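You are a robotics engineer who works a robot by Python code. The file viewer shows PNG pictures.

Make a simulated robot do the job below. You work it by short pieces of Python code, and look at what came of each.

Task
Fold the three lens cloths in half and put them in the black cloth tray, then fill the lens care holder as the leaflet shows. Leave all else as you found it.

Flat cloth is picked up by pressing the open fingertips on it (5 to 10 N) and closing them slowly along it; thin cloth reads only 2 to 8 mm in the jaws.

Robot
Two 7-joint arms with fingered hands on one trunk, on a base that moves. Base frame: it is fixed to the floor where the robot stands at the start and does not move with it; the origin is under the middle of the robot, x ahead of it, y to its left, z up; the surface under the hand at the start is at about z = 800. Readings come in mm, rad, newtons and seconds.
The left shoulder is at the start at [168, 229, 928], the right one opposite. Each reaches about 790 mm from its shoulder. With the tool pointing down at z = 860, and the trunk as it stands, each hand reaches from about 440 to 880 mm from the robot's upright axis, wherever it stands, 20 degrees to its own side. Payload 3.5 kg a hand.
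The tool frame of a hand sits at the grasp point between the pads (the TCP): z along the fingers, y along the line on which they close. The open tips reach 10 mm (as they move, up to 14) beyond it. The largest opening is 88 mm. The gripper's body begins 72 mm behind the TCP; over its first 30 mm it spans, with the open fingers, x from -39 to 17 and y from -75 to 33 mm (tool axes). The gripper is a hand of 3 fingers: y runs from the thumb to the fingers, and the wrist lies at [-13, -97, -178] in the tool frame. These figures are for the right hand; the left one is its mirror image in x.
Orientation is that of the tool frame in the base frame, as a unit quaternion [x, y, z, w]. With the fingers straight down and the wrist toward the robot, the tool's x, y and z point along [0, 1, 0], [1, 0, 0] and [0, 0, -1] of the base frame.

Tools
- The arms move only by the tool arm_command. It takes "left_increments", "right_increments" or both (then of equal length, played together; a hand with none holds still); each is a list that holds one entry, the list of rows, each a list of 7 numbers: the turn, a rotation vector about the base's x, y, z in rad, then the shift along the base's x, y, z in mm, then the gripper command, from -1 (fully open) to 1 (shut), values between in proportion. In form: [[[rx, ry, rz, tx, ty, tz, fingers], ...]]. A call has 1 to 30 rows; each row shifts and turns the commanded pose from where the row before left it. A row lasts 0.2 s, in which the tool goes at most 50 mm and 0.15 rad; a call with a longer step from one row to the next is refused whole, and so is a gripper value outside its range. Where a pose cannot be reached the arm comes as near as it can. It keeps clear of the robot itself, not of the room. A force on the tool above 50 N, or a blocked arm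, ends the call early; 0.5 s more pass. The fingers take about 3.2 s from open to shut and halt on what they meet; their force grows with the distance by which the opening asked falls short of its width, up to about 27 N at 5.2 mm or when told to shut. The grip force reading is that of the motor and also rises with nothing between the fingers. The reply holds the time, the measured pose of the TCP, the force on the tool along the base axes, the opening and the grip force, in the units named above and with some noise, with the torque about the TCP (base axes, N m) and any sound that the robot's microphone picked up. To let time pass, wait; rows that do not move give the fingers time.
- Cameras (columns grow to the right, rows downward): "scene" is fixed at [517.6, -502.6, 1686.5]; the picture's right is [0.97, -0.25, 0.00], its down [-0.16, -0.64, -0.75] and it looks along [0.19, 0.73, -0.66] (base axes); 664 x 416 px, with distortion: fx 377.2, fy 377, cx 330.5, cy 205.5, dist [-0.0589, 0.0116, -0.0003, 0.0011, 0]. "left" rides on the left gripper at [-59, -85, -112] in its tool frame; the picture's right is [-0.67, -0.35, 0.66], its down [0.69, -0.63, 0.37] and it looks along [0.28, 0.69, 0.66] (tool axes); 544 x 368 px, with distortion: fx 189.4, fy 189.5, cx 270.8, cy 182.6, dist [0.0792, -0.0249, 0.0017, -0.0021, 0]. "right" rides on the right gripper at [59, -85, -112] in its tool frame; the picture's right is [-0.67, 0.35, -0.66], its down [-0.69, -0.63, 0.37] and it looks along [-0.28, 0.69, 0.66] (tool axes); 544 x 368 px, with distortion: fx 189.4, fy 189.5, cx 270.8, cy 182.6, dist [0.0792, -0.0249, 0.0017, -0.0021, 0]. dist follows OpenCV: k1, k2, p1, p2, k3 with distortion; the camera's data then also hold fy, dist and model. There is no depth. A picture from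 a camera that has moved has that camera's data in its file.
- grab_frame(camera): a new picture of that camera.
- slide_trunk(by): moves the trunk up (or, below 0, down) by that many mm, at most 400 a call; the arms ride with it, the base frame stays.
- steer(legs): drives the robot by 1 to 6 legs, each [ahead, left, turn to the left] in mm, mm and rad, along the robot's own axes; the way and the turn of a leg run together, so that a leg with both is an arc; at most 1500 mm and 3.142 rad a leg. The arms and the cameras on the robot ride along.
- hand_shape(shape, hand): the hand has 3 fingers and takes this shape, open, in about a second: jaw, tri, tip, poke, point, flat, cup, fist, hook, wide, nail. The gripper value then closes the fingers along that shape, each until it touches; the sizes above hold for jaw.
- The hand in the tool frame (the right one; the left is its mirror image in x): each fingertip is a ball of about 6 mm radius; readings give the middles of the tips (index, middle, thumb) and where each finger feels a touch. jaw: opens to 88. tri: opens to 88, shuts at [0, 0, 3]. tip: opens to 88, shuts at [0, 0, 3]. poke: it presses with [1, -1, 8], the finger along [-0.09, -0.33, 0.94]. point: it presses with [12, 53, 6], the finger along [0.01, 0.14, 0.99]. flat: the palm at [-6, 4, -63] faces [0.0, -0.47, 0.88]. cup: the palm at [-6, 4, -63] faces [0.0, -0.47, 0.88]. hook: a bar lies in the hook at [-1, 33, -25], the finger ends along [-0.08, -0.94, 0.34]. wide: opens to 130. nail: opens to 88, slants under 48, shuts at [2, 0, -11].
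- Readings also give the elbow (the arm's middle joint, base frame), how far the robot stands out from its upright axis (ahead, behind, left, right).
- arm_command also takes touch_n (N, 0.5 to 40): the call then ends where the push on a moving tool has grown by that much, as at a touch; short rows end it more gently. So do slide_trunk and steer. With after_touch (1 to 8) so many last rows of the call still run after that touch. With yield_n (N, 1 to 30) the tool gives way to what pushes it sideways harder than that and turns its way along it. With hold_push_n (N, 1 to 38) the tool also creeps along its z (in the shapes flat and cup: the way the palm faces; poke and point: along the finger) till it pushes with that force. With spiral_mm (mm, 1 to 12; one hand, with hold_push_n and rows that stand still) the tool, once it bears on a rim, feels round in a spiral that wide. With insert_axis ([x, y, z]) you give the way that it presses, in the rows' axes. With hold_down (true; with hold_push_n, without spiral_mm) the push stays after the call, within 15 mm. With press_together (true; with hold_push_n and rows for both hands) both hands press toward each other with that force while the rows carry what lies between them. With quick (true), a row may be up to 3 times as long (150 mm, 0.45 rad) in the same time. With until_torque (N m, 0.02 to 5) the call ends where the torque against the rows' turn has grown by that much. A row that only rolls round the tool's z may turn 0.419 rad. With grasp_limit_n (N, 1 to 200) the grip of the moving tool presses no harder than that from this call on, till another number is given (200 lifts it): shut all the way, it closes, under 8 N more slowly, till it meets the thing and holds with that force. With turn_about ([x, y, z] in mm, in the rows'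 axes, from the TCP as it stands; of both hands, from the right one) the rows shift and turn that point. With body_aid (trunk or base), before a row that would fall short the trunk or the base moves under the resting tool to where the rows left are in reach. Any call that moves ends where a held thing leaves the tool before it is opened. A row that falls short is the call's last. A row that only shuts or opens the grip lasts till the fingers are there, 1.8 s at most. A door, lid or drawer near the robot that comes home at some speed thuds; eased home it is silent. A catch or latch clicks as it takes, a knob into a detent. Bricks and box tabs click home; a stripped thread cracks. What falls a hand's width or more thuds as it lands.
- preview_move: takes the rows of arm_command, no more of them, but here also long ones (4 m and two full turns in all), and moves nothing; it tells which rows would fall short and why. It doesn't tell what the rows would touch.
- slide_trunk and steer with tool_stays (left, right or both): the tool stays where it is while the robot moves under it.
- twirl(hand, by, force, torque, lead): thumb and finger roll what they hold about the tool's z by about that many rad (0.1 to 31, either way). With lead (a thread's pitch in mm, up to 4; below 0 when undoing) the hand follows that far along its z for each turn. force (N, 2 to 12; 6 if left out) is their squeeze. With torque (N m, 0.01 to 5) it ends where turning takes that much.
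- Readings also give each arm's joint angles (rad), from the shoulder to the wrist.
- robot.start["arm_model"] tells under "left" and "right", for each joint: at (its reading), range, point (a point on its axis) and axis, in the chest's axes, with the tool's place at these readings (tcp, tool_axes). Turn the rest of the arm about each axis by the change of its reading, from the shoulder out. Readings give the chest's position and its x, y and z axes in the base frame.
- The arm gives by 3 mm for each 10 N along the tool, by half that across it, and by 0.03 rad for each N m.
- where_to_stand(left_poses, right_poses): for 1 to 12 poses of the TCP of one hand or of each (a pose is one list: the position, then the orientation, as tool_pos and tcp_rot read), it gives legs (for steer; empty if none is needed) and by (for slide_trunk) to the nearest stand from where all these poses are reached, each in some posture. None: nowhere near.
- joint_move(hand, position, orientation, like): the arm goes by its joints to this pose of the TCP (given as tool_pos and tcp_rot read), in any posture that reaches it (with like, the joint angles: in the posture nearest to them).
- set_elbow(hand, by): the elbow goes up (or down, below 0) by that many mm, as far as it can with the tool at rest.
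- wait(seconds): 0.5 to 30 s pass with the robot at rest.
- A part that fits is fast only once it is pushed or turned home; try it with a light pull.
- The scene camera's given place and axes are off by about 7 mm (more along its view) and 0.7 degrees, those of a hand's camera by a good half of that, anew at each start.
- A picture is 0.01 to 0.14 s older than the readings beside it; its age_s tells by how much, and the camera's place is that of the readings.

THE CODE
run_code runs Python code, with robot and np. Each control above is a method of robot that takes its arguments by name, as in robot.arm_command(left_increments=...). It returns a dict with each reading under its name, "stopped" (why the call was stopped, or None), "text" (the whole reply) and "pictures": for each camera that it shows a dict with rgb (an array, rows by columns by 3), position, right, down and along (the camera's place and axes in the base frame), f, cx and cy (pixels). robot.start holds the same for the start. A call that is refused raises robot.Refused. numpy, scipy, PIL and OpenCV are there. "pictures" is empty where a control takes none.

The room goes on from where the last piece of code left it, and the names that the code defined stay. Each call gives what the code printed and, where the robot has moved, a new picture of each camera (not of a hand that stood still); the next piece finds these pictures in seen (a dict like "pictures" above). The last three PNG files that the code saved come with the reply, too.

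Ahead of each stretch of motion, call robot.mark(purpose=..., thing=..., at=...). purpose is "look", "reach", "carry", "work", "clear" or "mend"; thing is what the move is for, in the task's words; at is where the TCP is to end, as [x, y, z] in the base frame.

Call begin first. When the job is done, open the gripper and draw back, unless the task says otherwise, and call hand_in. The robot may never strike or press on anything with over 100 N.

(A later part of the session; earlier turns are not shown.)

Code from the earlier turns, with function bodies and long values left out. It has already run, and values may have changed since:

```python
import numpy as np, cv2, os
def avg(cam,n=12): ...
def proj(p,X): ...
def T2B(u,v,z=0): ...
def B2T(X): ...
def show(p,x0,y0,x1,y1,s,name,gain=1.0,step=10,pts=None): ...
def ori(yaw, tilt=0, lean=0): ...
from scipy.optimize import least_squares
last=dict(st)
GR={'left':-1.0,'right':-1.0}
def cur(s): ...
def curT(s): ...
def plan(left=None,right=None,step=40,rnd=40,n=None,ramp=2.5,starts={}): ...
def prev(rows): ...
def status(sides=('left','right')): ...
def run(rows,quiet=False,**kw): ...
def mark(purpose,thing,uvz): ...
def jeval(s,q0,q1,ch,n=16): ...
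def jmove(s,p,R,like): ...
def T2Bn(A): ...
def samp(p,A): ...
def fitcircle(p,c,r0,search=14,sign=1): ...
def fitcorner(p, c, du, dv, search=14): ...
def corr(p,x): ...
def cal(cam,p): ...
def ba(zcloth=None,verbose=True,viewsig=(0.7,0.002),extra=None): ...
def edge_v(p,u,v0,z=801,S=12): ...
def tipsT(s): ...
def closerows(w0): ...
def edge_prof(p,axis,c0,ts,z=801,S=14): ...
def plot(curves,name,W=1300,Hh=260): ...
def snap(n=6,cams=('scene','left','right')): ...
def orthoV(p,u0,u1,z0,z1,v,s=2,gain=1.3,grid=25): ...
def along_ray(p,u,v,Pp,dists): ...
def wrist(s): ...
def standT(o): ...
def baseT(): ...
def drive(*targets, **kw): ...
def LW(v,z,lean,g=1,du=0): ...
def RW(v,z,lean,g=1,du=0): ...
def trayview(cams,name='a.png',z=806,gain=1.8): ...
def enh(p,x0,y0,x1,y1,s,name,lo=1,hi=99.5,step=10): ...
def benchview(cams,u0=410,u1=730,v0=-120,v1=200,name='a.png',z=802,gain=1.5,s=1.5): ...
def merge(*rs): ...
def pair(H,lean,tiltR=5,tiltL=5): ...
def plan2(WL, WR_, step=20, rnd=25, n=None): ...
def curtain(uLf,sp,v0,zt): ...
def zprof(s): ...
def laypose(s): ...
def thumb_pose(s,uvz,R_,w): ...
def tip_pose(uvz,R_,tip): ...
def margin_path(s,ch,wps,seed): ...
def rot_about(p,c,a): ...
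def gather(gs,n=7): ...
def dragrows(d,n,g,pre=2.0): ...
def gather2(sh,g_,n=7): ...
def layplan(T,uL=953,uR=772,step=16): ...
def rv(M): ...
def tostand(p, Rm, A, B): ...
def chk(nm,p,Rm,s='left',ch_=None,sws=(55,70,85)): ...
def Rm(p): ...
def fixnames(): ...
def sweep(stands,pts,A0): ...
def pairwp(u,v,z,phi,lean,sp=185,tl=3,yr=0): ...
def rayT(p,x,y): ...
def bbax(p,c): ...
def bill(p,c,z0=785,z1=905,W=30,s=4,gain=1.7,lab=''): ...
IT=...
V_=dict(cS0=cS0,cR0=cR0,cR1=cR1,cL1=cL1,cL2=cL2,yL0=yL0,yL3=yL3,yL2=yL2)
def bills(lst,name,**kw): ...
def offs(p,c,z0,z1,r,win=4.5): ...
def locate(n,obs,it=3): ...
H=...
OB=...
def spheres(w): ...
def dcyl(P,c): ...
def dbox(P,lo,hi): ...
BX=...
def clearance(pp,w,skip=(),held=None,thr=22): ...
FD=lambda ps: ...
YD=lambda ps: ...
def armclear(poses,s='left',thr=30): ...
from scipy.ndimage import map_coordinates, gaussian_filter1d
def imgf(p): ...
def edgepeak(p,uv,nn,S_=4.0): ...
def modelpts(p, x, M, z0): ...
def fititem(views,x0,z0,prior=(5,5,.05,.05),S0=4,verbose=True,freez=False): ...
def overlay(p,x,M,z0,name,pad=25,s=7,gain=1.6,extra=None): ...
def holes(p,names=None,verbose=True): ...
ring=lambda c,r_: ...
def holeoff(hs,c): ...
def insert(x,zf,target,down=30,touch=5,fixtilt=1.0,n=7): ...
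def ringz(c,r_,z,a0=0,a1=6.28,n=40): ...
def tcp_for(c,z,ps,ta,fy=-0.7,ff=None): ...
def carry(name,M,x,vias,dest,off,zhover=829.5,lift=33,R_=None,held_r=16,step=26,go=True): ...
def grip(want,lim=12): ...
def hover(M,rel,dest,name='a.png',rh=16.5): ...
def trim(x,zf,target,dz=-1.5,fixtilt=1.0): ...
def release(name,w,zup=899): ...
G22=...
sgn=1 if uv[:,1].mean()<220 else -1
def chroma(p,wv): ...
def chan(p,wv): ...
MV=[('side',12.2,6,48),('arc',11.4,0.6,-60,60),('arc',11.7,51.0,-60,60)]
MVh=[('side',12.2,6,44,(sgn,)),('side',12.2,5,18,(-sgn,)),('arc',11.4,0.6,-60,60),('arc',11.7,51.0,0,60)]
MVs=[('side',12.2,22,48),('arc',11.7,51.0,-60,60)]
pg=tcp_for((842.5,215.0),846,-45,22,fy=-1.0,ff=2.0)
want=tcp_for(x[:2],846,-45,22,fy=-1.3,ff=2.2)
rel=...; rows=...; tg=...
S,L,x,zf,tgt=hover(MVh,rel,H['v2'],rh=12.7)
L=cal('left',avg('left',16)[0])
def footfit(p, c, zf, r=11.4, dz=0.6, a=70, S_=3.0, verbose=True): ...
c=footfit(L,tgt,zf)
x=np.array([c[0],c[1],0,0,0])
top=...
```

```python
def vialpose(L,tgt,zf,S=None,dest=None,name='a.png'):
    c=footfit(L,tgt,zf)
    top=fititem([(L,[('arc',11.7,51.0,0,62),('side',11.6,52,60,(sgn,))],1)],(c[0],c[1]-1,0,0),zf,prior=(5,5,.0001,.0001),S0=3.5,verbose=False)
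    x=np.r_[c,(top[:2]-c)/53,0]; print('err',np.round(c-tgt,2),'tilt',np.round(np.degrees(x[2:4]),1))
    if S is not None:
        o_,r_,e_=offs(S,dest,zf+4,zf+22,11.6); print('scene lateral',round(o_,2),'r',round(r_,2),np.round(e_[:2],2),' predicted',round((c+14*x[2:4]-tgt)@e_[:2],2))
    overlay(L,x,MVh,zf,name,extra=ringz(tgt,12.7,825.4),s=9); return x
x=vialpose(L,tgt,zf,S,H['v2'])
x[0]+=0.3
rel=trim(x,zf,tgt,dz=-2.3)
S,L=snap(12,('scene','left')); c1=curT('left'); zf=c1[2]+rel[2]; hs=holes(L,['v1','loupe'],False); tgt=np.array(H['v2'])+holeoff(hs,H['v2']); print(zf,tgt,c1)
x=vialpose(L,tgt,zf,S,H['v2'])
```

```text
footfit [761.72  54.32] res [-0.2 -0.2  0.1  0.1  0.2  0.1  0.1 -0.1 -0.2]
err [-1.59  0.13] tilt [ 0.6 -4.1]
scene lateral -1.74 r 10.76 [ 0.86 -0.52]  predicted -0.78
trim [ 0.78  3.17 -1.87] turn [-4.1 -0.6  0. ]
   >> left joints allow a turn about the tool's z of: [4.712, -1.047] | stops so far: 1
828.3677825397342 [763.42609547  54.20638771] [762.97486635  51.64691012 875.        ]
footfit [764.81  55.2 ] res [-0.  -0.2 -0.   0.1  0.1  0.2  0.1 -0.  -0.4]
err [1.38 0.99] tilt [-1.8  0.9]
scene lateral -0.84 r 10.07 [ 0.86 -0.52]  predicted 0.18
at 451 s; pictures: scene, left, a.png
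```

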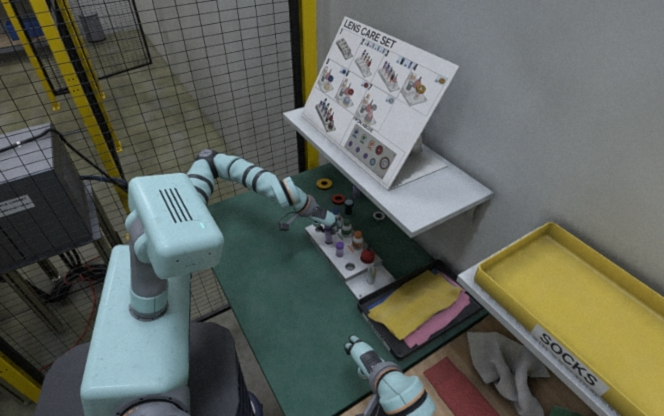

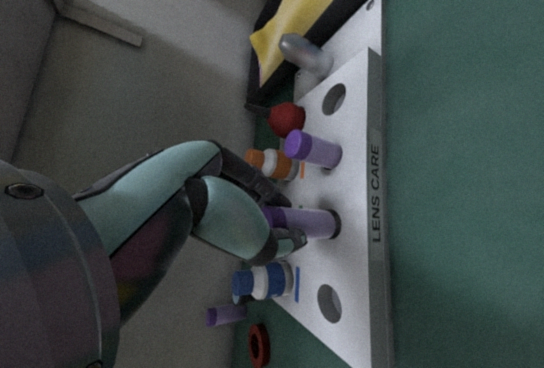

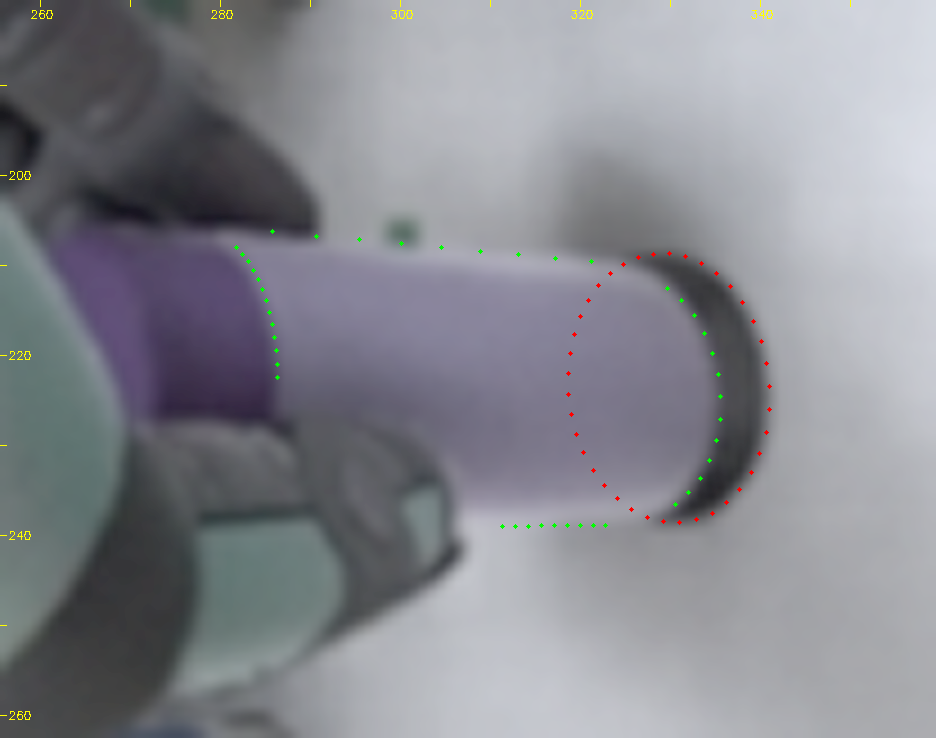

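```python
g_=GR['left']
rows={'left':[[0,0,0]+[float(a) for a in T2B(-1.1,-0.9,-1.2)]+[g_],[0,0,0,0,0,-2.9,g_],[0,0,0,0,0,-2.9,g_]]}
r=run(rows,touch_n=5); print(last['left_fingertips'],last['left_touch'])
L=snap(10,('left',))[0]; c1=curT('left'); zf=c1[2]+rel[2]
top=fititem([(L,[('arc',11.7,51.0,0,62),('side',11.6,52,60,(sgn,))],1)],(*tgt,0,0),zf,prior=(5,5,.0001,.0001),S0=3.5); print(zf,tgt)
show(L,255,180,355,260,9,'a.png',1.6)
```

```text
>> left joints allow a turn about the tool's z of: [4.887, -1.047] | stops so far: 1
t 451.8 stopped None base [158. -90.] -17.6 chest [244.7, -37.9, 1023.6]
  left [761.8  51.1 866.9] F [ 0.6  0.2 -0.8] w 16.0 gf 15.4 elbow [ 516.  349. 1030.] q [ 0.82  1.6  -0.42  2.24  1.38 -1.26  0.82]
[[-6.6, 10.7, 3.5], [9.8, 12.8, 3.2], [1.3, -16.8, 1.9]] [[-4.3, 8.0, 3.7], [7.8, 9.1, 1.9], [0.1, -12.4, 2.0]]
foot [762.38  55.12] tilt deg [-0.  0.] dz 0.0 [[(0.03, 11), (0.03, 7)]]
820.2677825397342 [763.42609547  54.20638771]
at 452 s; pictures: scene, left, a.png
```

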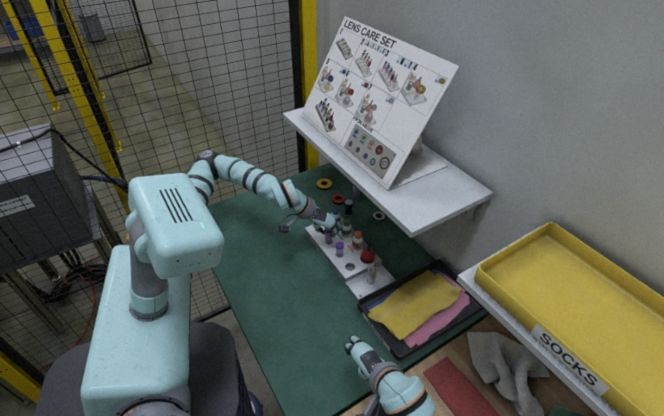

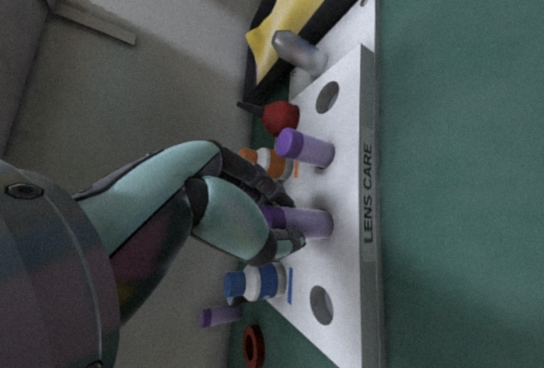

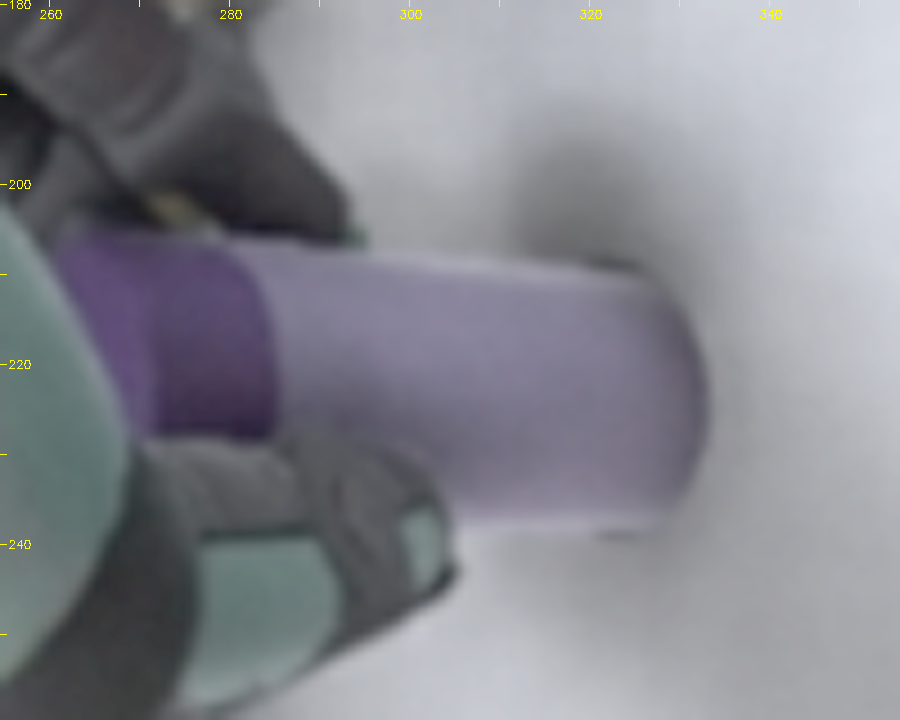

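```python
rows={'left':[[0,0,0]+[float(a) for a in T2B(0.3,-0.2,-4)]+[g_]]*2+[[0,0,0,0,0,-4,g_]]*2}
r=run(rows,touch_n=5); zend=curT('left')[2]+rel[2]; print('foot z',round(zend,1),last['left_fingertips'])
if zend<809.5 and last['left_grip_width']>14:
    release('purple vial',42,888); OB['vB']=[*H['v2'],12.2,871]
    G60=ori(-60,26,0); c0=curT('left'); g=GR['left']; pg=tcp_for((977,216),846,-60,26,fy=-1.8,ff=2.6)
    rows,poses=plan(left=[((c0[0],c0[1],889),G22,g),((772,172,889),ori(-50,24,0),g),((pg[0]-8,pg[1]-3,884),G60,g),(pg,G60,g)],step=36,rnd=16)
    o=prev(rows); clearance(poses['left'],44); armclear(poses)
    L=snap(6,('left',))[0]; hs=holes(L,['v1','loupe'],False); off=holeoff(hs,H['v2'])
    _=fititem([(L,MVs,1)],(*(np.array(H['v2'])+off),0,0),807.5,prior=(.3,.3,.01,.01),freez=True)
```

```text
>> left joints allow a turn about the tool's z of: [4.887, -1.047] | stops so far: 1 | stopped in row 4 (left hand): the force on the tool changed by as much as was asked; the commanded pose now lies on the row's line, as far along as the tool got
STOPPED stopped in row 4 (left hand): the force on the tool changed by as much as was asked; the commanded pose now lies on the row's line, as far along as the tool got
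t 453.4 stopped stopped in row 4 (left hand): the force on the tool changed by as much as was asked; the commanded pose now lies on the row's line, as far along as the tool got base [158. -90.] -17.6 chest [244.7, -37.9, 1023.6]
  left [762.7  50.4 854. ] F [0.7 1.  0.2] w 16.1 gf 15.1 elbow [ 518.  349. 1021.] q [ 0.8   1.58 -0.44  2.24  1.33 -1.25  0.82]
foot z 807.4 [[-6.6, 10.7, 3.5], [9.8, 12.8, 3.2], [1.3, -16.8, 1.9]]
   >> left joints allow a turn about the tool's z of: [4.887, -1.047] | stops so far: 1
open 41.2
preview: 13 rows every row is in reach
left fingertips at the last pose, as now bent (base frame): [[886.0, 473.0, 840.0], [894.0, 483.0, 847.0], [848.0, 513.0, 844.0]]
clear: {'blue': (13, 'tip', 3), 'green': (18, 'tip', 1), 'vA': (10, 'fing', 0), 'vB': (6, 'tip', 0), 'vC': (7, 'tip', 12), 'shelf': (19, 'wrist', 8), 'wall': (14, 'tip', 12)}
arm: {} end elbow [584. 284. 992.] q [ 1.17  1.3  -0.63  0.94  1.97 -1.1  -0.82]
foot [763.13  54.66] tilt deg [-0.2  0.1] dz 0.75 [[(-0.35, 11), (0.0, 13)]]
at 455 s; pictures: scene, left
```

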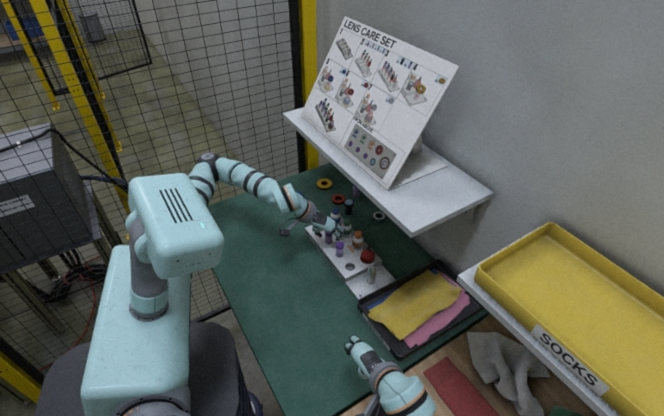

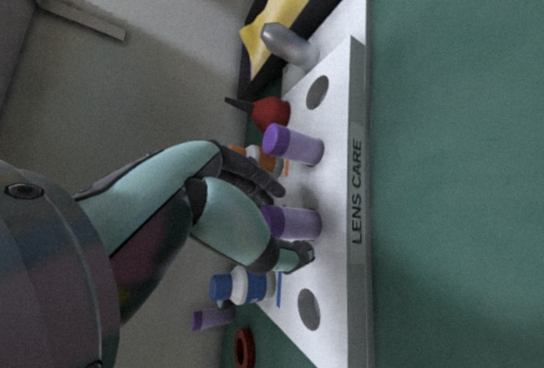

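```python
MV=[('side',12.2,6,48),('arc',11.4,0.6,-60,60),('arc',11.7,51.6,-60,60)]
MVh=[('side',12.2,6,44,(sgn,)),('side',12.2,5,18,(-sgn,)),('arc',11.4,0.6,-60,60),('arc',11.7,51.6,0,60)]
MVs=[('side',12.2,22,48),('arc',11.7,51.6,-60,60)]
mark('reach','purple vial',pg)
r=run(rows)
L=snap(10,('left',))[0]; hL8=L
x=fititem([(L,MV,1)],(977,216,0,0),800,prior=(5,5,.001,.001)); overlay(L,x,MV,800,'b.png',pad=45,s=5)
want=tcp_for(x[:2],846,-60,26,fy=-2.2,ff=3.0); print('want',np.round(want,1),'at',np.round(curT('left'),1))
```

```text
>> left joints allow a turn about the tool's z of: [0.349, -2.967] | stops so far: 1
t 458.2 stopped None base [158. -90.] -17.6 chest [246.4, -37.6, 1020.9]
  left [975.8 213.6 845.5] F [ 1.4  0.5 -0.6] w 41.5 gf 0.1 elbow [582. 287. 980.] q [ 1.11  1.28 -0.47  0.98  1.89 -1.18 -0.76]
foot [979.12 216.15] tilt deg [-0.6  0. ] dz -0.0 [[(-0.0, 17), (-0.03, 13), (0.08, 13)]]
want [977.6 212.7 846. ] at [975.8 213.6 845.5]
at 458 s; pictures: scene, left, b.png
```

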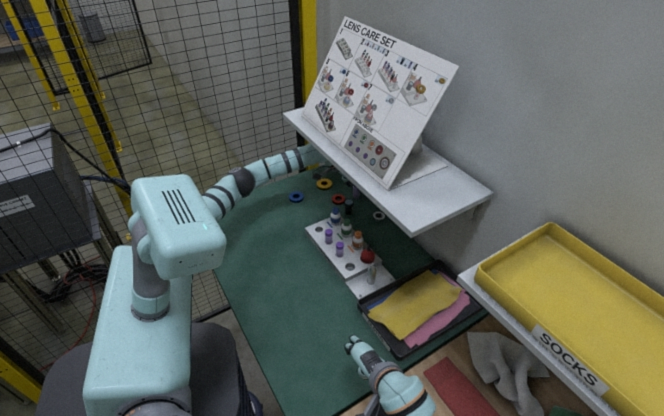

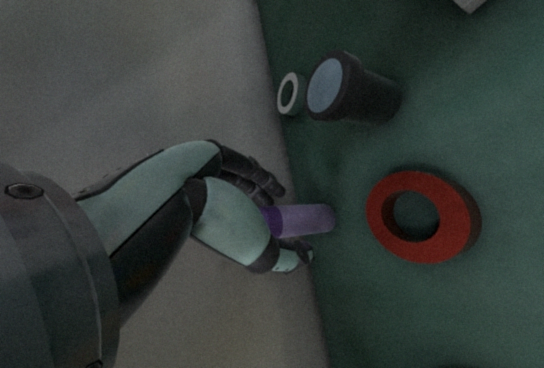

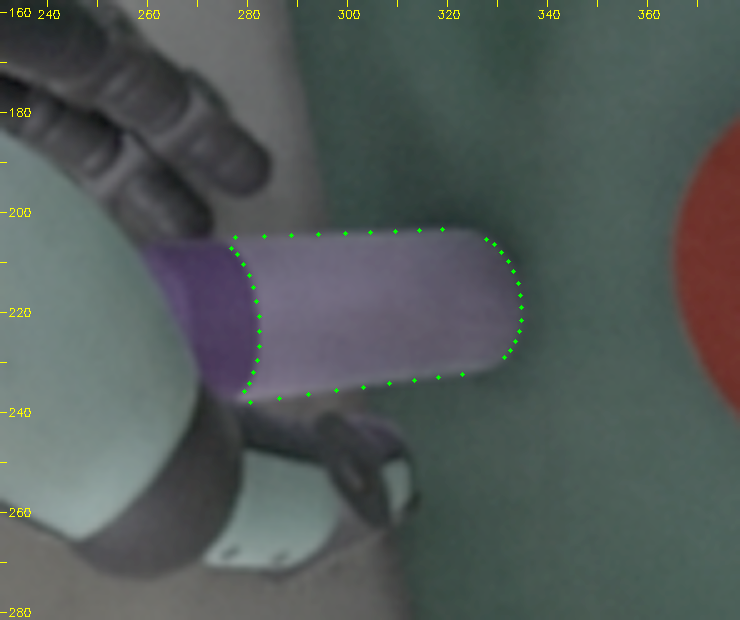

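```python
import inspect
print(x, want, MVh, MV, MVs)
print(OB, BX, H, IT)
status()
```

```text
[979.12454142 216.1452779   -0.0101215    0.00005834  -0.00015482] (977.6264652122703, 212.74002200884746, 846.0) [('side', 12.2, 6, 44, (1,)), ('side', 12.2, 5, 18, (-1,)), ('arc', 11.4, 0.6, -60, 60), ('arc', 11.7, 51.6, 0, 60)] [('side', 12.2, 6, 48), ('arc', 11.4, 0.6, -60, 60), ('arc', 11.7, 51.6, -60, 60)] [('side', 12.2, 22, 48), ('arc', 11.7, 51.6, -60, 60)]
{'blue': [827.1, 118.1, 16.3, 882.5], 'green': [827.5, 56.3, 16.3, 882.5], 'orange': [827.8, -5.5, 16.3, 882.5], 'blower': [826.2, -62.2, 21, 845], 'vA': [764.1, -6.0, 12.2, 871], 'vB': [763.8, 55.8, 12.2, 871], 'vC': [977, 216.5, 12.2, 863], 'loupe': [903.4, 158.6, 16, 851], 'peg': [797, -121, 9, 866], 'ryellow': [915, 337, 27, 811], 'rblue': [786, 325, 23, 811], 'rred': [912, 232, 21, 811], 'rsilver': [983, 85, 18, 812], 'cone': [826.2, -62.2, 14, 857], 'nozzle': [826.2, -62.2, 4.5, 893]} {'shelf': ((768, -264, 1119), (1030, 336, 1140)), 'wall': ((1018, -900, 0), (1100, 900, 2000)), 'holder': ((731, -92, 700), (860, 150, 825.4)), 'fence': ((-900, 485, 0), (1100, 600, 2000)), 'tray': ((713, -361, 700), (1013, -168, 830))} {'blue': (827.1, 118.1), 'green': (827.5, 56.3), 'orange': (827.8, -5.5), 'blower': (826.2, -62.2), 'v1': (763.4, 117.7), 'v2': (763.8, 55.8), 'v3': (764.1, -6.0), 'loupe': (764.4, -62.8), 'peg': (797, -121)} {'blue': (np.float64(759.6059353801362), np.float64(216.201727914436)), 'vA': (np.float64(705.622663214544), np.float64(193.71644711371997)), 'vB': (np.float64(841.9831197298876), np.float64(216.40159815886386)), 'vC': (977, 216.5), 'green': (np.float64(948.9608442333862), np.float64(-76.24863979645303)), 'orange': (np.float64(902.0442570480985), np.float64(70.56398392631718)), 'blower': (np.float64(941.7178250072787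), np.float64(0.5170096015694482)), 'loupe': (np.float64(903.3564727604264), np.float64(158.61678073169116))}
t 458.2 stopped None base [158. -90.] -17.6 chest [246.4, -37.6, 1020.9]
  left [975.8 213.6 845.5] F [ 1.4  0.5 -0.6] w 41.5 gf 0.1 elbow [582. 287. 980.] q [ 1.11  1.28 -0.47  0.98  1.89 -1.18 -0.76]
  right [ 591.2 -340.1  904.9] F [-0.7 -0.2 -0.7] w 30.5 gf 0.0 elbow [ 327. -628.  989.] q [ 1.29  1.22 -0.76  1.86 -1.18  1.28  1.73]
at 458 s; pictures: none, as the robot has not moved
```

```python
mark('reach','third vial',want)
r=grip(want,lim=15)
S,L=snap(8,('scene','left'))
x=fititem([(L,MVh,1)],(x[0],x[1],0,0),800,prior=(5,5,.02,.02))
overlay(L,x,MVh,800,'a.png')
print(np.round(x[:2]-curT('left')[:2],2))
rows,tg,rel,ok=carry('vC',MVh,x,[(860,197,32),(772,168,32)],H['v1'],(-0.6,-1.6),lift=32,step=28,held_r=12.2)
print(tg,rel,ok)
```

```text
>> left joints allow a turn about the tool's z of: [0.349, -2.967] | stops so far: 1
grip at [976.8 213.3 846.3] w 16.2 gf 10.9 [[-4.8, 11.1, 3.4], [10.7, 12.7, 2.6], [0.7, -16.4, 2.2]] touch [[-2.8, 8.2, 4.6], [8.9, 9.6, 3.1], [1.0, -12.7, 2.9]]
foot [982.47 219.26] tilt deg [-3.6 -0.7] dz -0.0 [[(0.04, 8), (0.06, 9), (-0.01, 13), (-0.0, 12)]]
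[5.66 6.  ]
preview: 13 rows every row is in reach
left fingertips at the last pose, as now bent (base frame): [[696.0, 320.0, 871.0], [707.0, 328.0, 877.0], [679.0, 342.0, 874.0]]
clear: {'blue': (10, 'fing', 7), 'vB': (15, 'fing', 12), 'loupe': (18, 'tip', 4), 'wall': (18, 'fing', 0), 'held-loupe': (18, 832, 4)}
arm: {} end elbow [ 459.  348. 1142.] q [ 0.48  2.06 -0.33  2.19  1.52 -0.59  0.2 ]
[757.13780218 110.10457598 875.8       ] [  5.66219782   5.99542402 -46.3       ] True
at 460 s; pictures: scene, left, a.png
```

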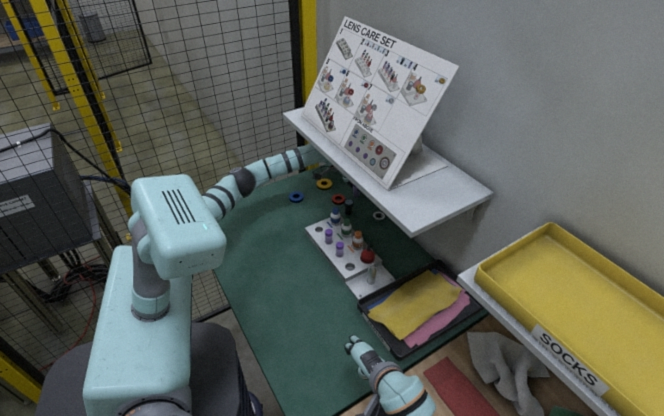

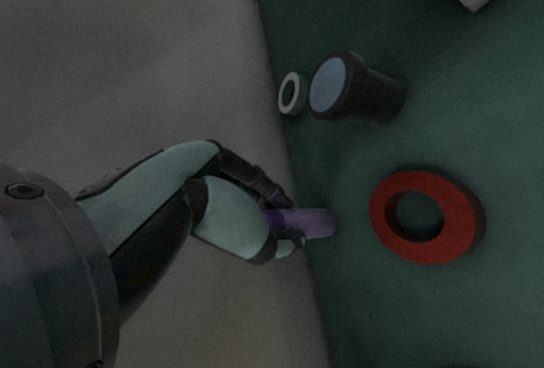

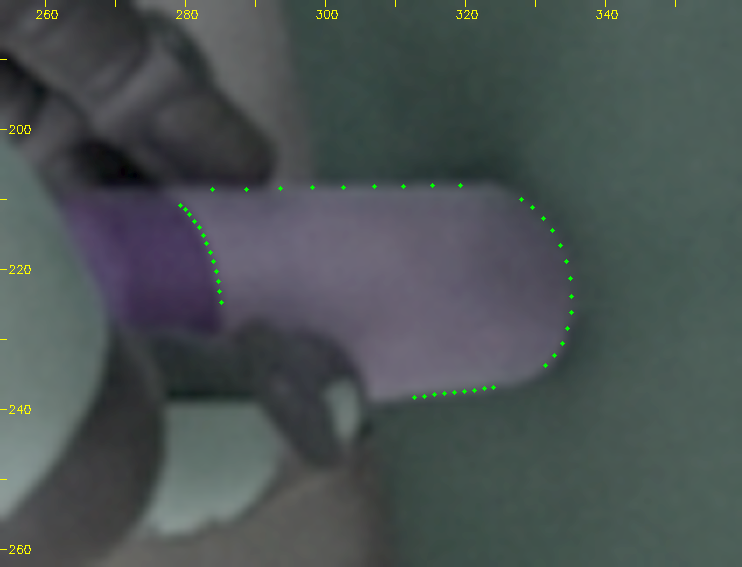

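```python
mark('carry','third vial',(tg[0],tg[1],tg[2]-22))
r=run(rows)
print(last['left_fingertips'],last.get('left_touch'))
S,L,x,zf,tgt=hover(MVh,rel,H['v1'],'b.png',rh=12.7)
src=inspect.getsource(vialpose).replace('51.0','51.6'); exec(src)
xv=vialpose(L,tgt,zf,S,H['v1'])
```

```text
>> left joints allow a turn about the tool's z of: [0.0, 0.0] | stops so far: 1
t 463.5 stopped None base [158. -90.] -17.6 chest [244.7, -37.9, 1023.2]
  left [758.2 109.5 875.8] F [ 1.1  1.1 -2.4] w 13.8 gf 14.7 elbow [ 457.  318. 1189.] q [ 0.26  2.24 -0.23  2.18  1.45 -0.37  0.25]
[[-4.5, 10.7, 3.6], [10.7, 12.7, 2.6], [0.7, -16.4, 2.2]] [[-2.8, 8.0, 4.9], [8.6, 10.2, 2.8], [0.9, -12.8, 3.2]]
foot [764.97 116.72] tilt deg [-4.8 -2.5] dz -0.0 [[(-0.67, 4), (1.72, 0), (-0.03, 13), (0.01, 12)]]
{'blue': ([-4.3, 2.6], np.float64(0.4)), 'green': ([-1.6, 0.0], np.float64(0.4)), 'orange': ([-1.2, -1.5], np.float64(0.4)), 'blower': ([-2.6, -2.4], np.float64(0.2)), 'v1': ([0.4, -1.2], np.float64(0.6)), 'v2': ([3.6, -0.3], np.float64(0.3)), 'v3': ([1.0, -1.4], np.float64(0.6)), 'loupe': ([0.4, -1.1], np.float64(1.0))}
zf 829.5 hole [763.77 116.64] err [1.2  0.08]
footfit [764.13 116.65] res [-0.3 -0.   0.1  0.1  0.  -0.1  0.2 -0.1 -0.2]
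err [0.36 0.02] tilt [ 4.1 -3. ]
scene lateral 0.53 r 10.71 [ 0.87 -0.49]  predicted 1.54
at 464 s; pictures: scene, left, b.png, a.png
```

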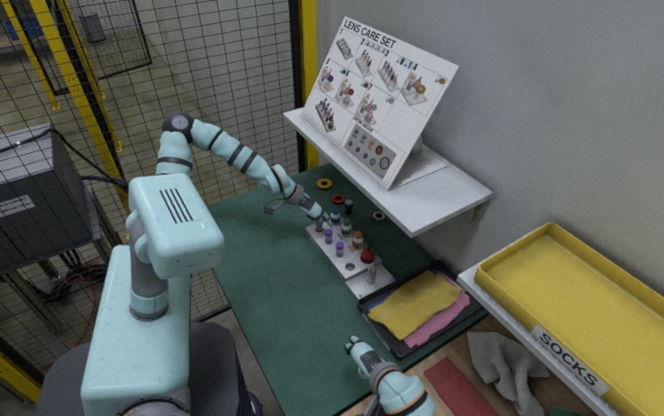

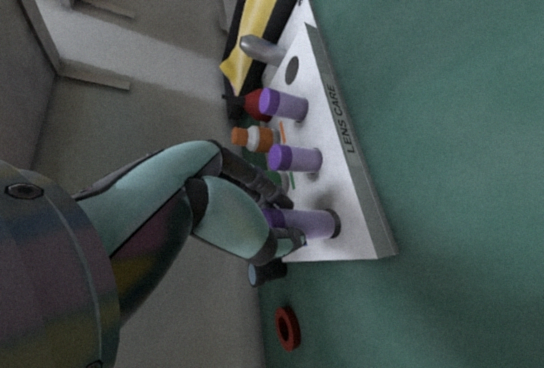

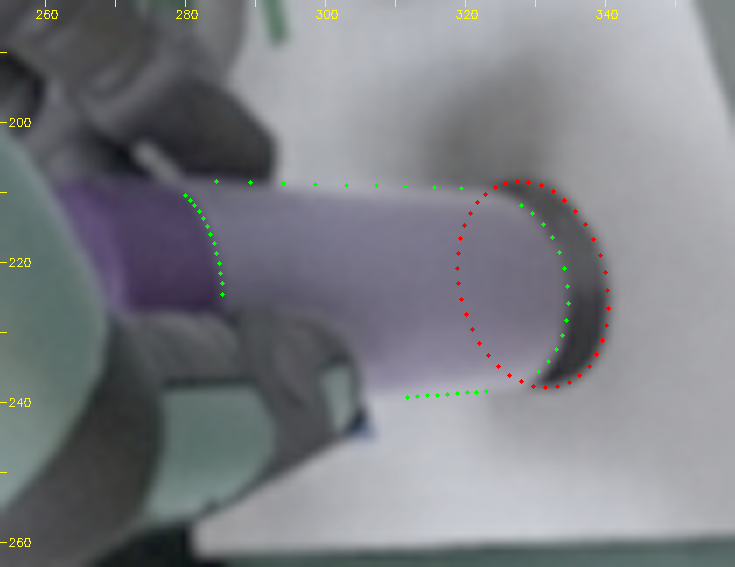

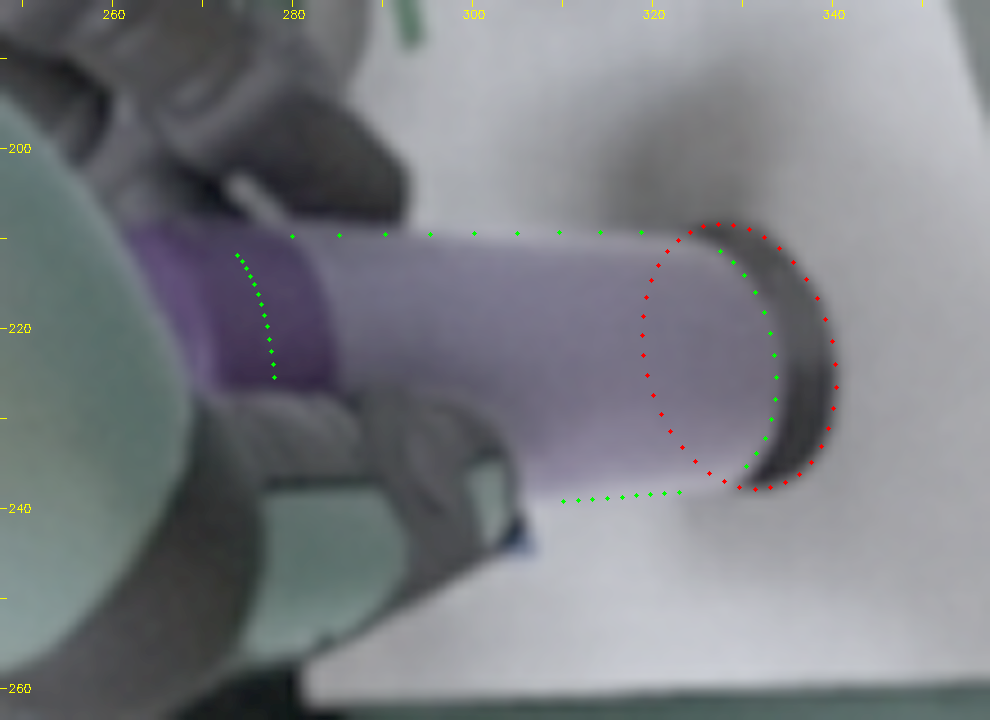

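```python
def vialpose(L,tgt,zf,S=None,dest=None,name='a.png',t0=(0,0)):
    c=footfit(L,tgt,zf)
    top=fititem([(L,[('arc',11.7,51.6,0,62),('side',11.6,52,60,(sgn,))],1)],(c[0]+53*t0[0],c[1]+53*t0[1],0,0),zf,prior=(5,5,.0001,.0001),S0=3.0,verbose=True)
    x=np.r_[c,(top[:2]-c)/53,0]; print('err',np.round(c-tgt,2),'tilt',np.round(np.degrees(x[2:4]),1))
    if S is not None:
        o_,r_,e_=offs(S,dest,zf+4,zf+22,11.6); print('scene lateral',round(o_,2),'r',round(r_,2),np.round(e_[:2],2),' predicted',round((c+14*x[2:4]-tgt)@e_[:2],2))
    overlay(L,x,MVh+[('side',11.6,52,60,(sgn,))],zf,name,extra=ringz(tgt,12.7,825.4),s=9); return x
print(sgn)
xv=vialpose(L,tgt,zf,S,H['v1'],t0=(-0.06,-0.02))
```

```text
1
footfit [764.13 116.65] res [-0.3 -0.   0.1  0.1  0.  -0.1  0.2 -0.1 -0.2]
foot [758.95 113.48] tilt deg [-0.  0.] dz -0.0 [[(0.06, 9), (0.05, 4)]]
err [0.36 0.02] tilt [-5.6 -3.4]
scene lateral 0.53 r 10.71 [ 0.87 -0.49]  predicted -0.48
at 464 s; pictures: a.png
```

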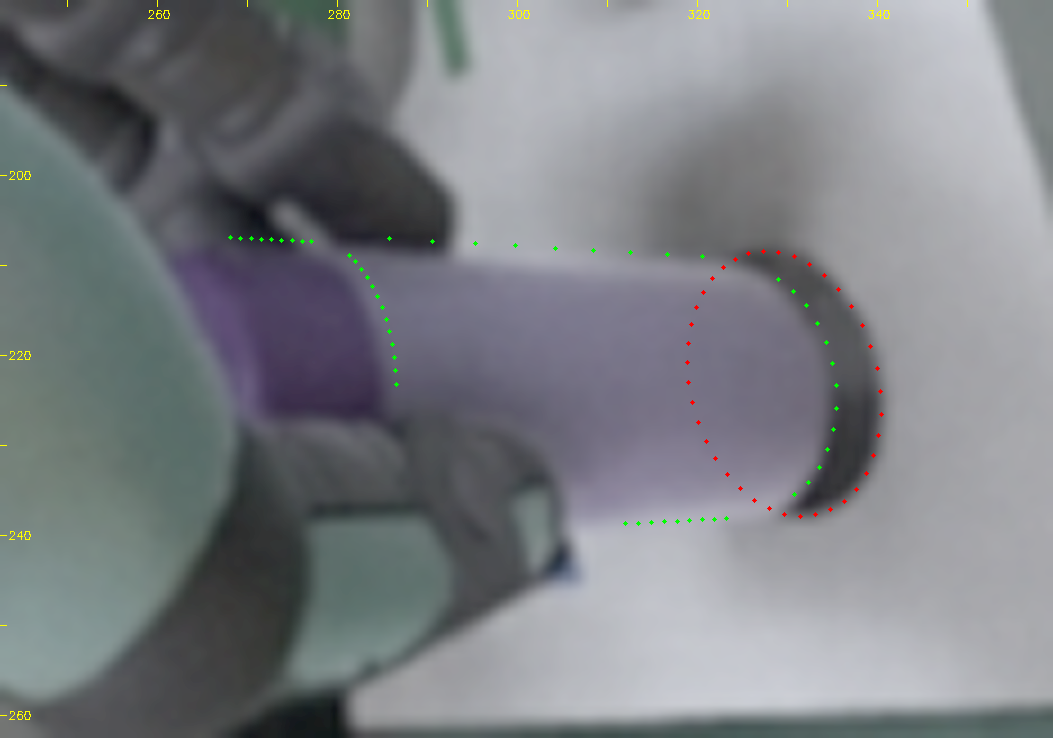

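```python
Mj=[('arc',11.4,0.6,-65,65),('arc',11.7,51.6,0,62),('side',11.6,53,60,(1,)),('side',12.2,40,46,(1,))]
xj=fititem([(L,Mj,1)],(764.5,116.7,-0.075,-0.04),zf,S0=2.5)
overlay(L,xj,Mj+[('side',12.2,5,18,(-1,)),('side',12.2,5,36,(1,))],zf,'a.png',extra=ringz(tgt,12.7,825.4),s=10)
o_,r_,e_=offs(S,H['v1'],zf+4,zf+22,11.6); print(o_,r_,(xj[:2]+14*xj[2:4]-tgt)@e_[:2])
print(xj[:2]-tgt, xj[:2]-curT('left')[:2], xj[:2]+46*xj[2:4]-curT('left')[:2])
# where the fingertips say the axis is
p_,R_=cur('left'); tp=np.array(last['left_fingertips']); print(tp)
for t_ in tp: print(np.round(B2T(p_+R_@t_),1))
```

```text
foot [765.03 117.22] tilt deg [-4.7 -3.4] dz -0.0 [[(0.02, 12), (-0.03, 11), (0.84, 1), (-0.24, 9)]]
0.5311273647145214 10.706273824306216 0.2130427210167373
[1.26369821 0.58752832] [6.87306691 7.72784853] [3.06397218 4.97375776]
[[ -4.5  10.7   3.6]
 [ 10.7  12.7   2.6]
 [  0.7 -16.4   2.2]]
[761.4  99.  870.5]
[773.8 103.9 878.1]
[751.3 124.5 874.2]
at 464 s; pictures: a.png
```

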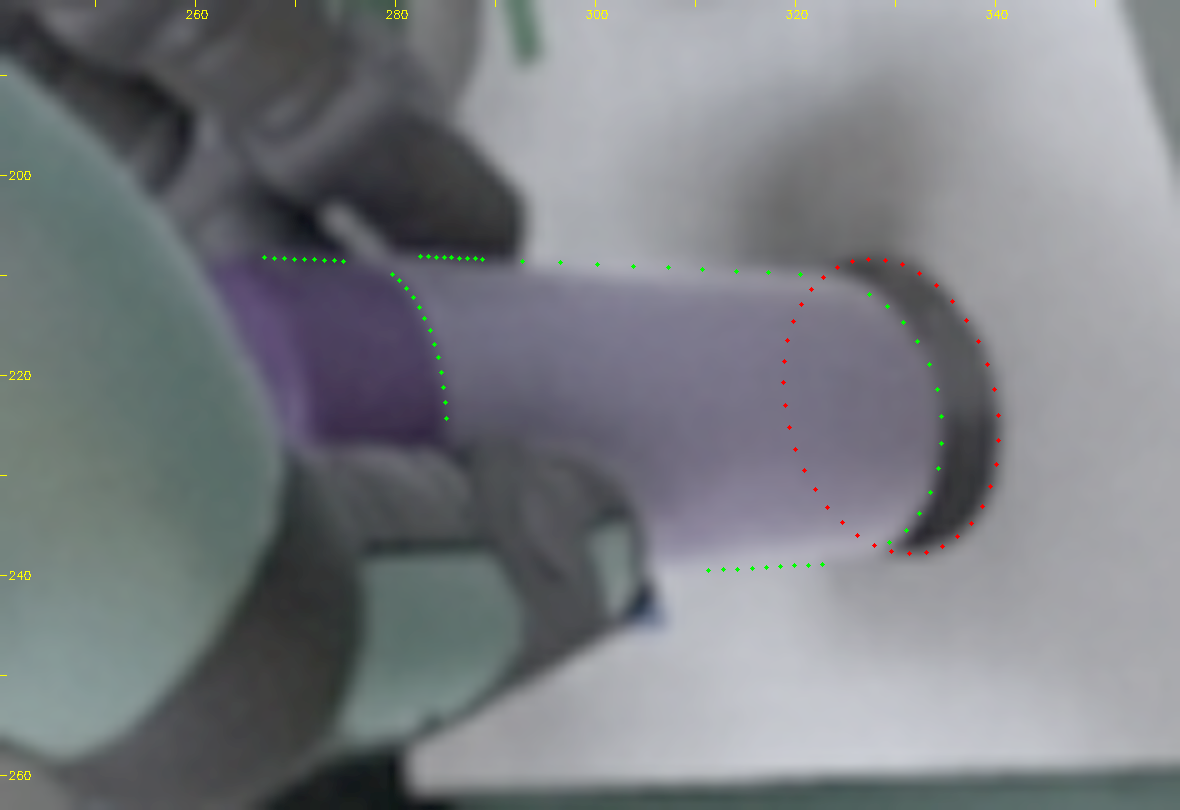

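```python
def trimrow(x,zf,target,dz=-1.5):
    a=np.array([x[2],x[3],1.]); a/=np.linalg.norm(a); w_=np.cross(a,[0,0,1.])
    F=np.array([x[0],x[1],zf]); T0=curT('left'); d=np.cross(w_,T0-F)+np.array([target[0]-x[0],target[1]-x[1],dz])
    return [float(k) for k in list(T2B(*w_))+list(T2B(*d))]+[GR['left']]
xj2=xj.copy(); xj2[2:4]*=0.93
row=trimrow(xj2,zf,tgt); o=prev({'left':[row]+[[0,0,0,0,0,-5,1.0]]*4})
if 'every row' in o['text']:
    rel=trim(xj2,zf,tgt,-1.5)
    S,L=snap(8,('scene','left')); c1=curT('left'); zf=c1[2]+rel[2]; hs=holes(L,verbose=False); tgt=np.array(H['v1'])+holeoff(hs,H['v1'])
    print({k:(np.round(o[0][:2]-np.array(H[k]),1).tolist(),round(o[2],1)) for k,o in hs.items()})
    xj=fititem([(L,Mj,1)],(c1[0]+rel[0],c1[1]+rel[1],0,0),zf,S0=2.5); print('zf',zf,'tgt',tgt,'err',xj[:2]-tgt)
    overlay(L,xj,Mj+[('side',12.2,5,18,(-1,)),('side',12.2,5,36,(1,))],zf,'a.png',extra=ringz(tgt,12.7,825.4),s=10)
    o_,r_,e_=offs(S,H['v1'],zf+4,zf+22,11.6); print(o_,r_,(xj[:2]+14*xj[2:4]-tgt)@e_[:2]); footfit(L,tgt,zf); status(['left'])
```

```text
preview: 5 rows every row is in reach
left fingertips at the last pose, as now bent (base frame): [[698.0, 322.0, 850.0], [709.0, 331.0, 856.0], [680.0, 344.0, 853.0]]
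trim [ 2.29  1.98 -0.54] turn [-3.2  4.4  0. ]
   >> left joints allow a turn about the tool's z of: [4.189, 0.0] | stops so far: 1
{'blue': ([1.8, 3.2], np.float64(0.2)), 'green': ([-0.6, -0.7], np.float64(0.4)), 'orange': ([1.1, -1.1], np.float64(0.4)), 'blower': ([0.8, -1.5], np.float64(0.3)), 'v1': ([0.8, -1.1], np.float64(0.6)), 'v2': ([3.4, -0.6], np.float64(0.3)), 'v3': ([0.8, -0.9], np.float64(0.7)), 'loupe': ([0.3, -0.9], np.float64(1.0))}
foot [763.76 117.17] tilt deg [-0.5 -0.8] dz -0.0 [[(-0.02, 13), (0.06, 11), (0.51, 6), (-0.41, 9)]]
zf 827.9447185021857 tgt [763.6728221  116.76882449] err [0.08713672 0.40007431]
-0.43366614604379006 10.476205868973857 -0.12454579414475718
footfit [763.47 116.9 ] res [-0.3 -0.2 -0.   0.2  0.1  0.1  0.1 -0.  -0.3]
t 464.2 stopped None base [158. -90.] -17.6 chest [244.4, -37.5, 1024.1]
  left [760.  111.6 875.2] F [ 0.5  1.2 -2. ] w 13.8 gf 15.2 elbow [ 460.  319. 1187.] q [ 0.23  2.24 -0.21  2.11  1.85 -0.35 -0.11]
at 464 s; pictures: scene, left, a.png
```

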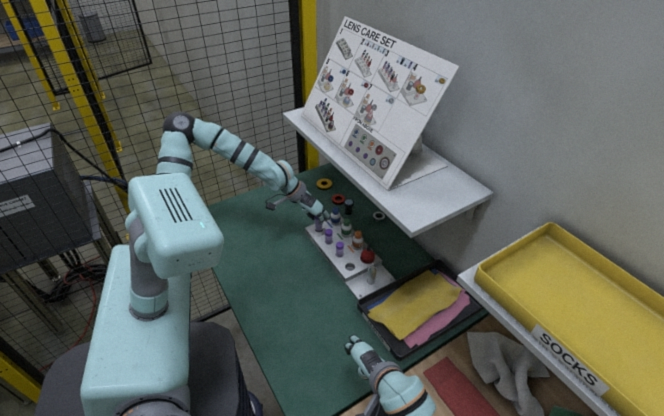

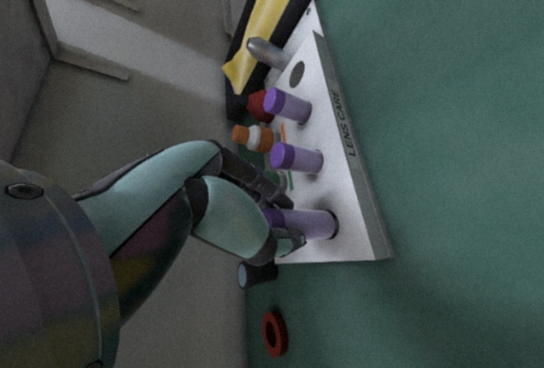

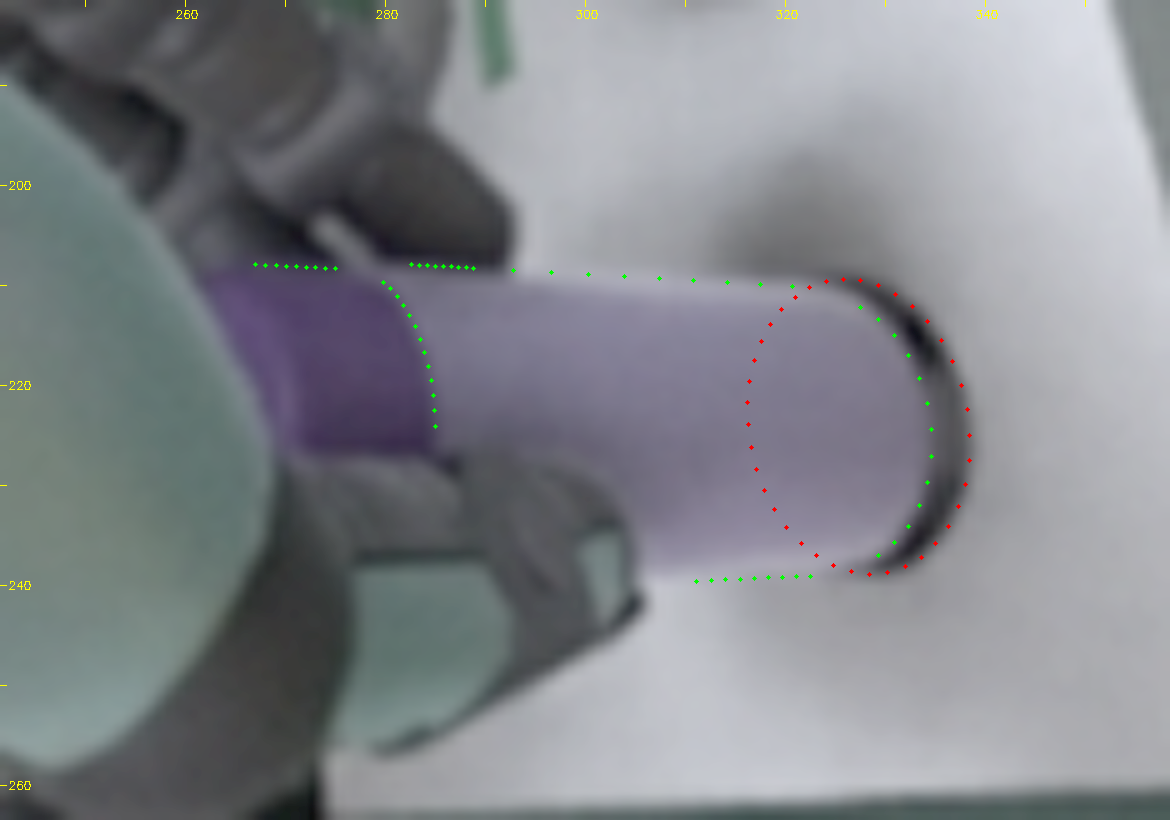

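```python
r=run({'left':[[0,0,0,0,0,-3.5,1.0]]*2},touch_n=5)
S,L=snap(8,('scene','left')); c2=curT('left'); zf2=zf+c2[2]-c1[2]
xx=fititem([(L,Mj[1:],1)],(xj[0],xj[1],xj[2],xj[3]),zf2,prior=(5,5,.0001,.0001),S0=2.5); print(zf2,xx[:2]-xj[:2], c2-c1)
overlay(L,xj,Mj+[('side',12.2,5,18,(-1,)),('side',12.2,5,36,(1,))],zf2,'a.png',extra=ringz(tgt,12.7,825.4),s=10)
```

```text
>> left joints allow a turn about the tool's z of: [4.189, 0.0] | stops so far: 1
t 465.0 stopped None base [158. -90.] -17.6 chest [244.4, -37.9, 1024.0]
  left [759.8 111.6 868.2] F [ 1.5  1.9 -1.3] w 13.8 gf 14.6 elbow [ 462.  318. 1187.] q [ 0.2   2.24 -0.2   2.11  1.79 -0.32 -0.08]
foot [763.72 117.15] tilt deg [-0.5 -0.8] dz -0.0 [[(0.02, 11), (0.63, 3), (-0.26, 9)]]
820.9447185021857 [-0.04354098 -0.01678445] [-0.19095216  0.05947497 -7.        ]
at 465 s; pictures: scene, left, a.png
```

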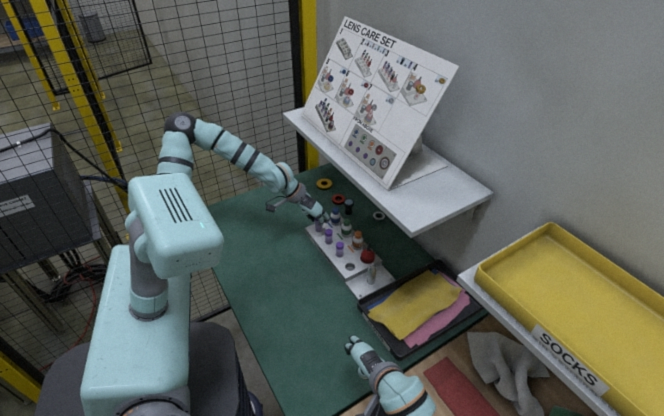

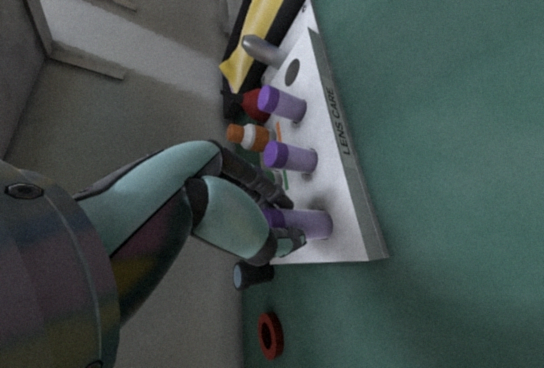

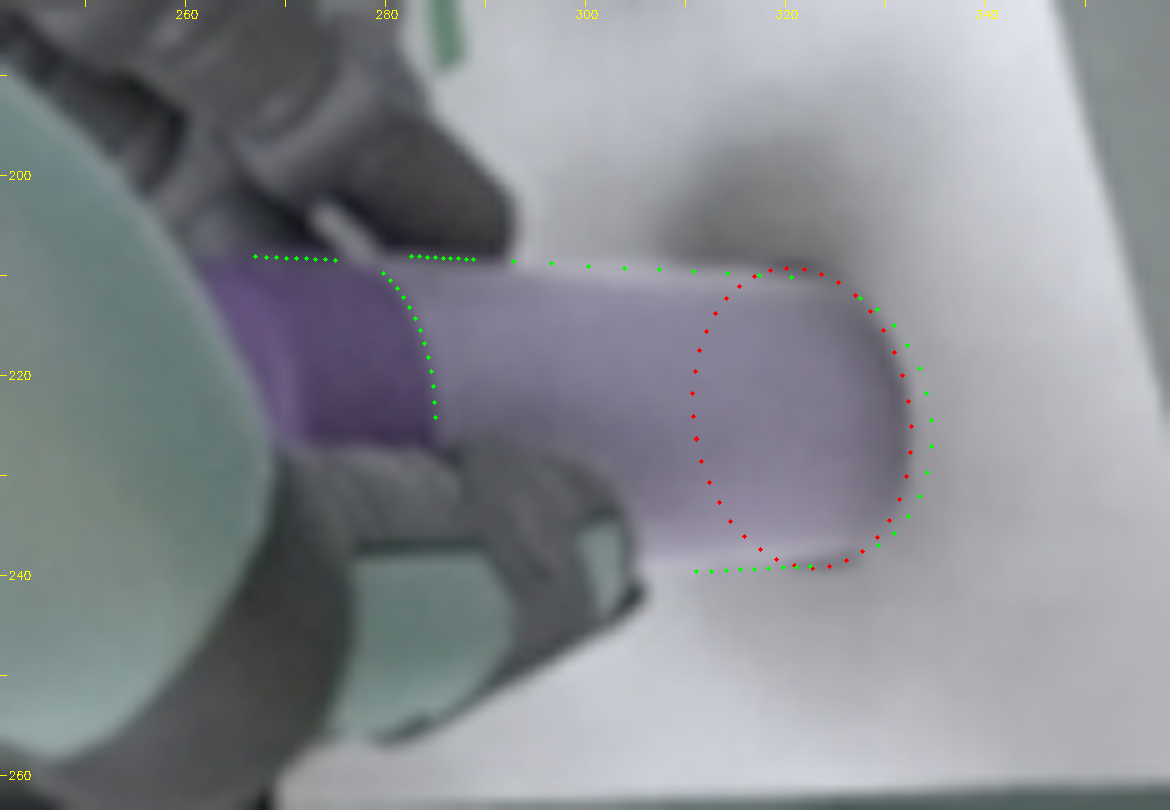

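```python
r=run({'left':[[0,0,0,0,0,-4.6,1.0]]*3},touch_n=5)
c3=curT('left'); print('foot z',zf+c3[2]-c1[2])
OB['vC']=[763.4,117.7,12.2,871]
print(list(V_.keys()))
bills([('loupe',v) for v in ['hL8','hL4','hL7'] if v in V_]+[('loupe',L)],'a.png',z0=790,z1=870,s=6,gain=2.2)
```

```text
>> left joints allow a turn about the tool's z of: [0.0, 0.0] | stops so far: 1
t 466.1 stopped None base [158. -90.] -17.6 chest [244.4, -38.0, 1023.8]
  left [759.5 111.3 854.3] F [ 2.4  1.7 -0.4] w 13.8 gf 15.0 elbow [ 469.  315. 1185.] q [ 0.11  2.24 -0.16  2.11  1.72 -0.26 -0.03]
foot z 807.0447185021856
['cS0', 'cR0', 'cR1', 'cL1', 'cL2', 'yL0', 'yL3', 'yL2']
at 466 s; pictures: scene, left, a.png
```

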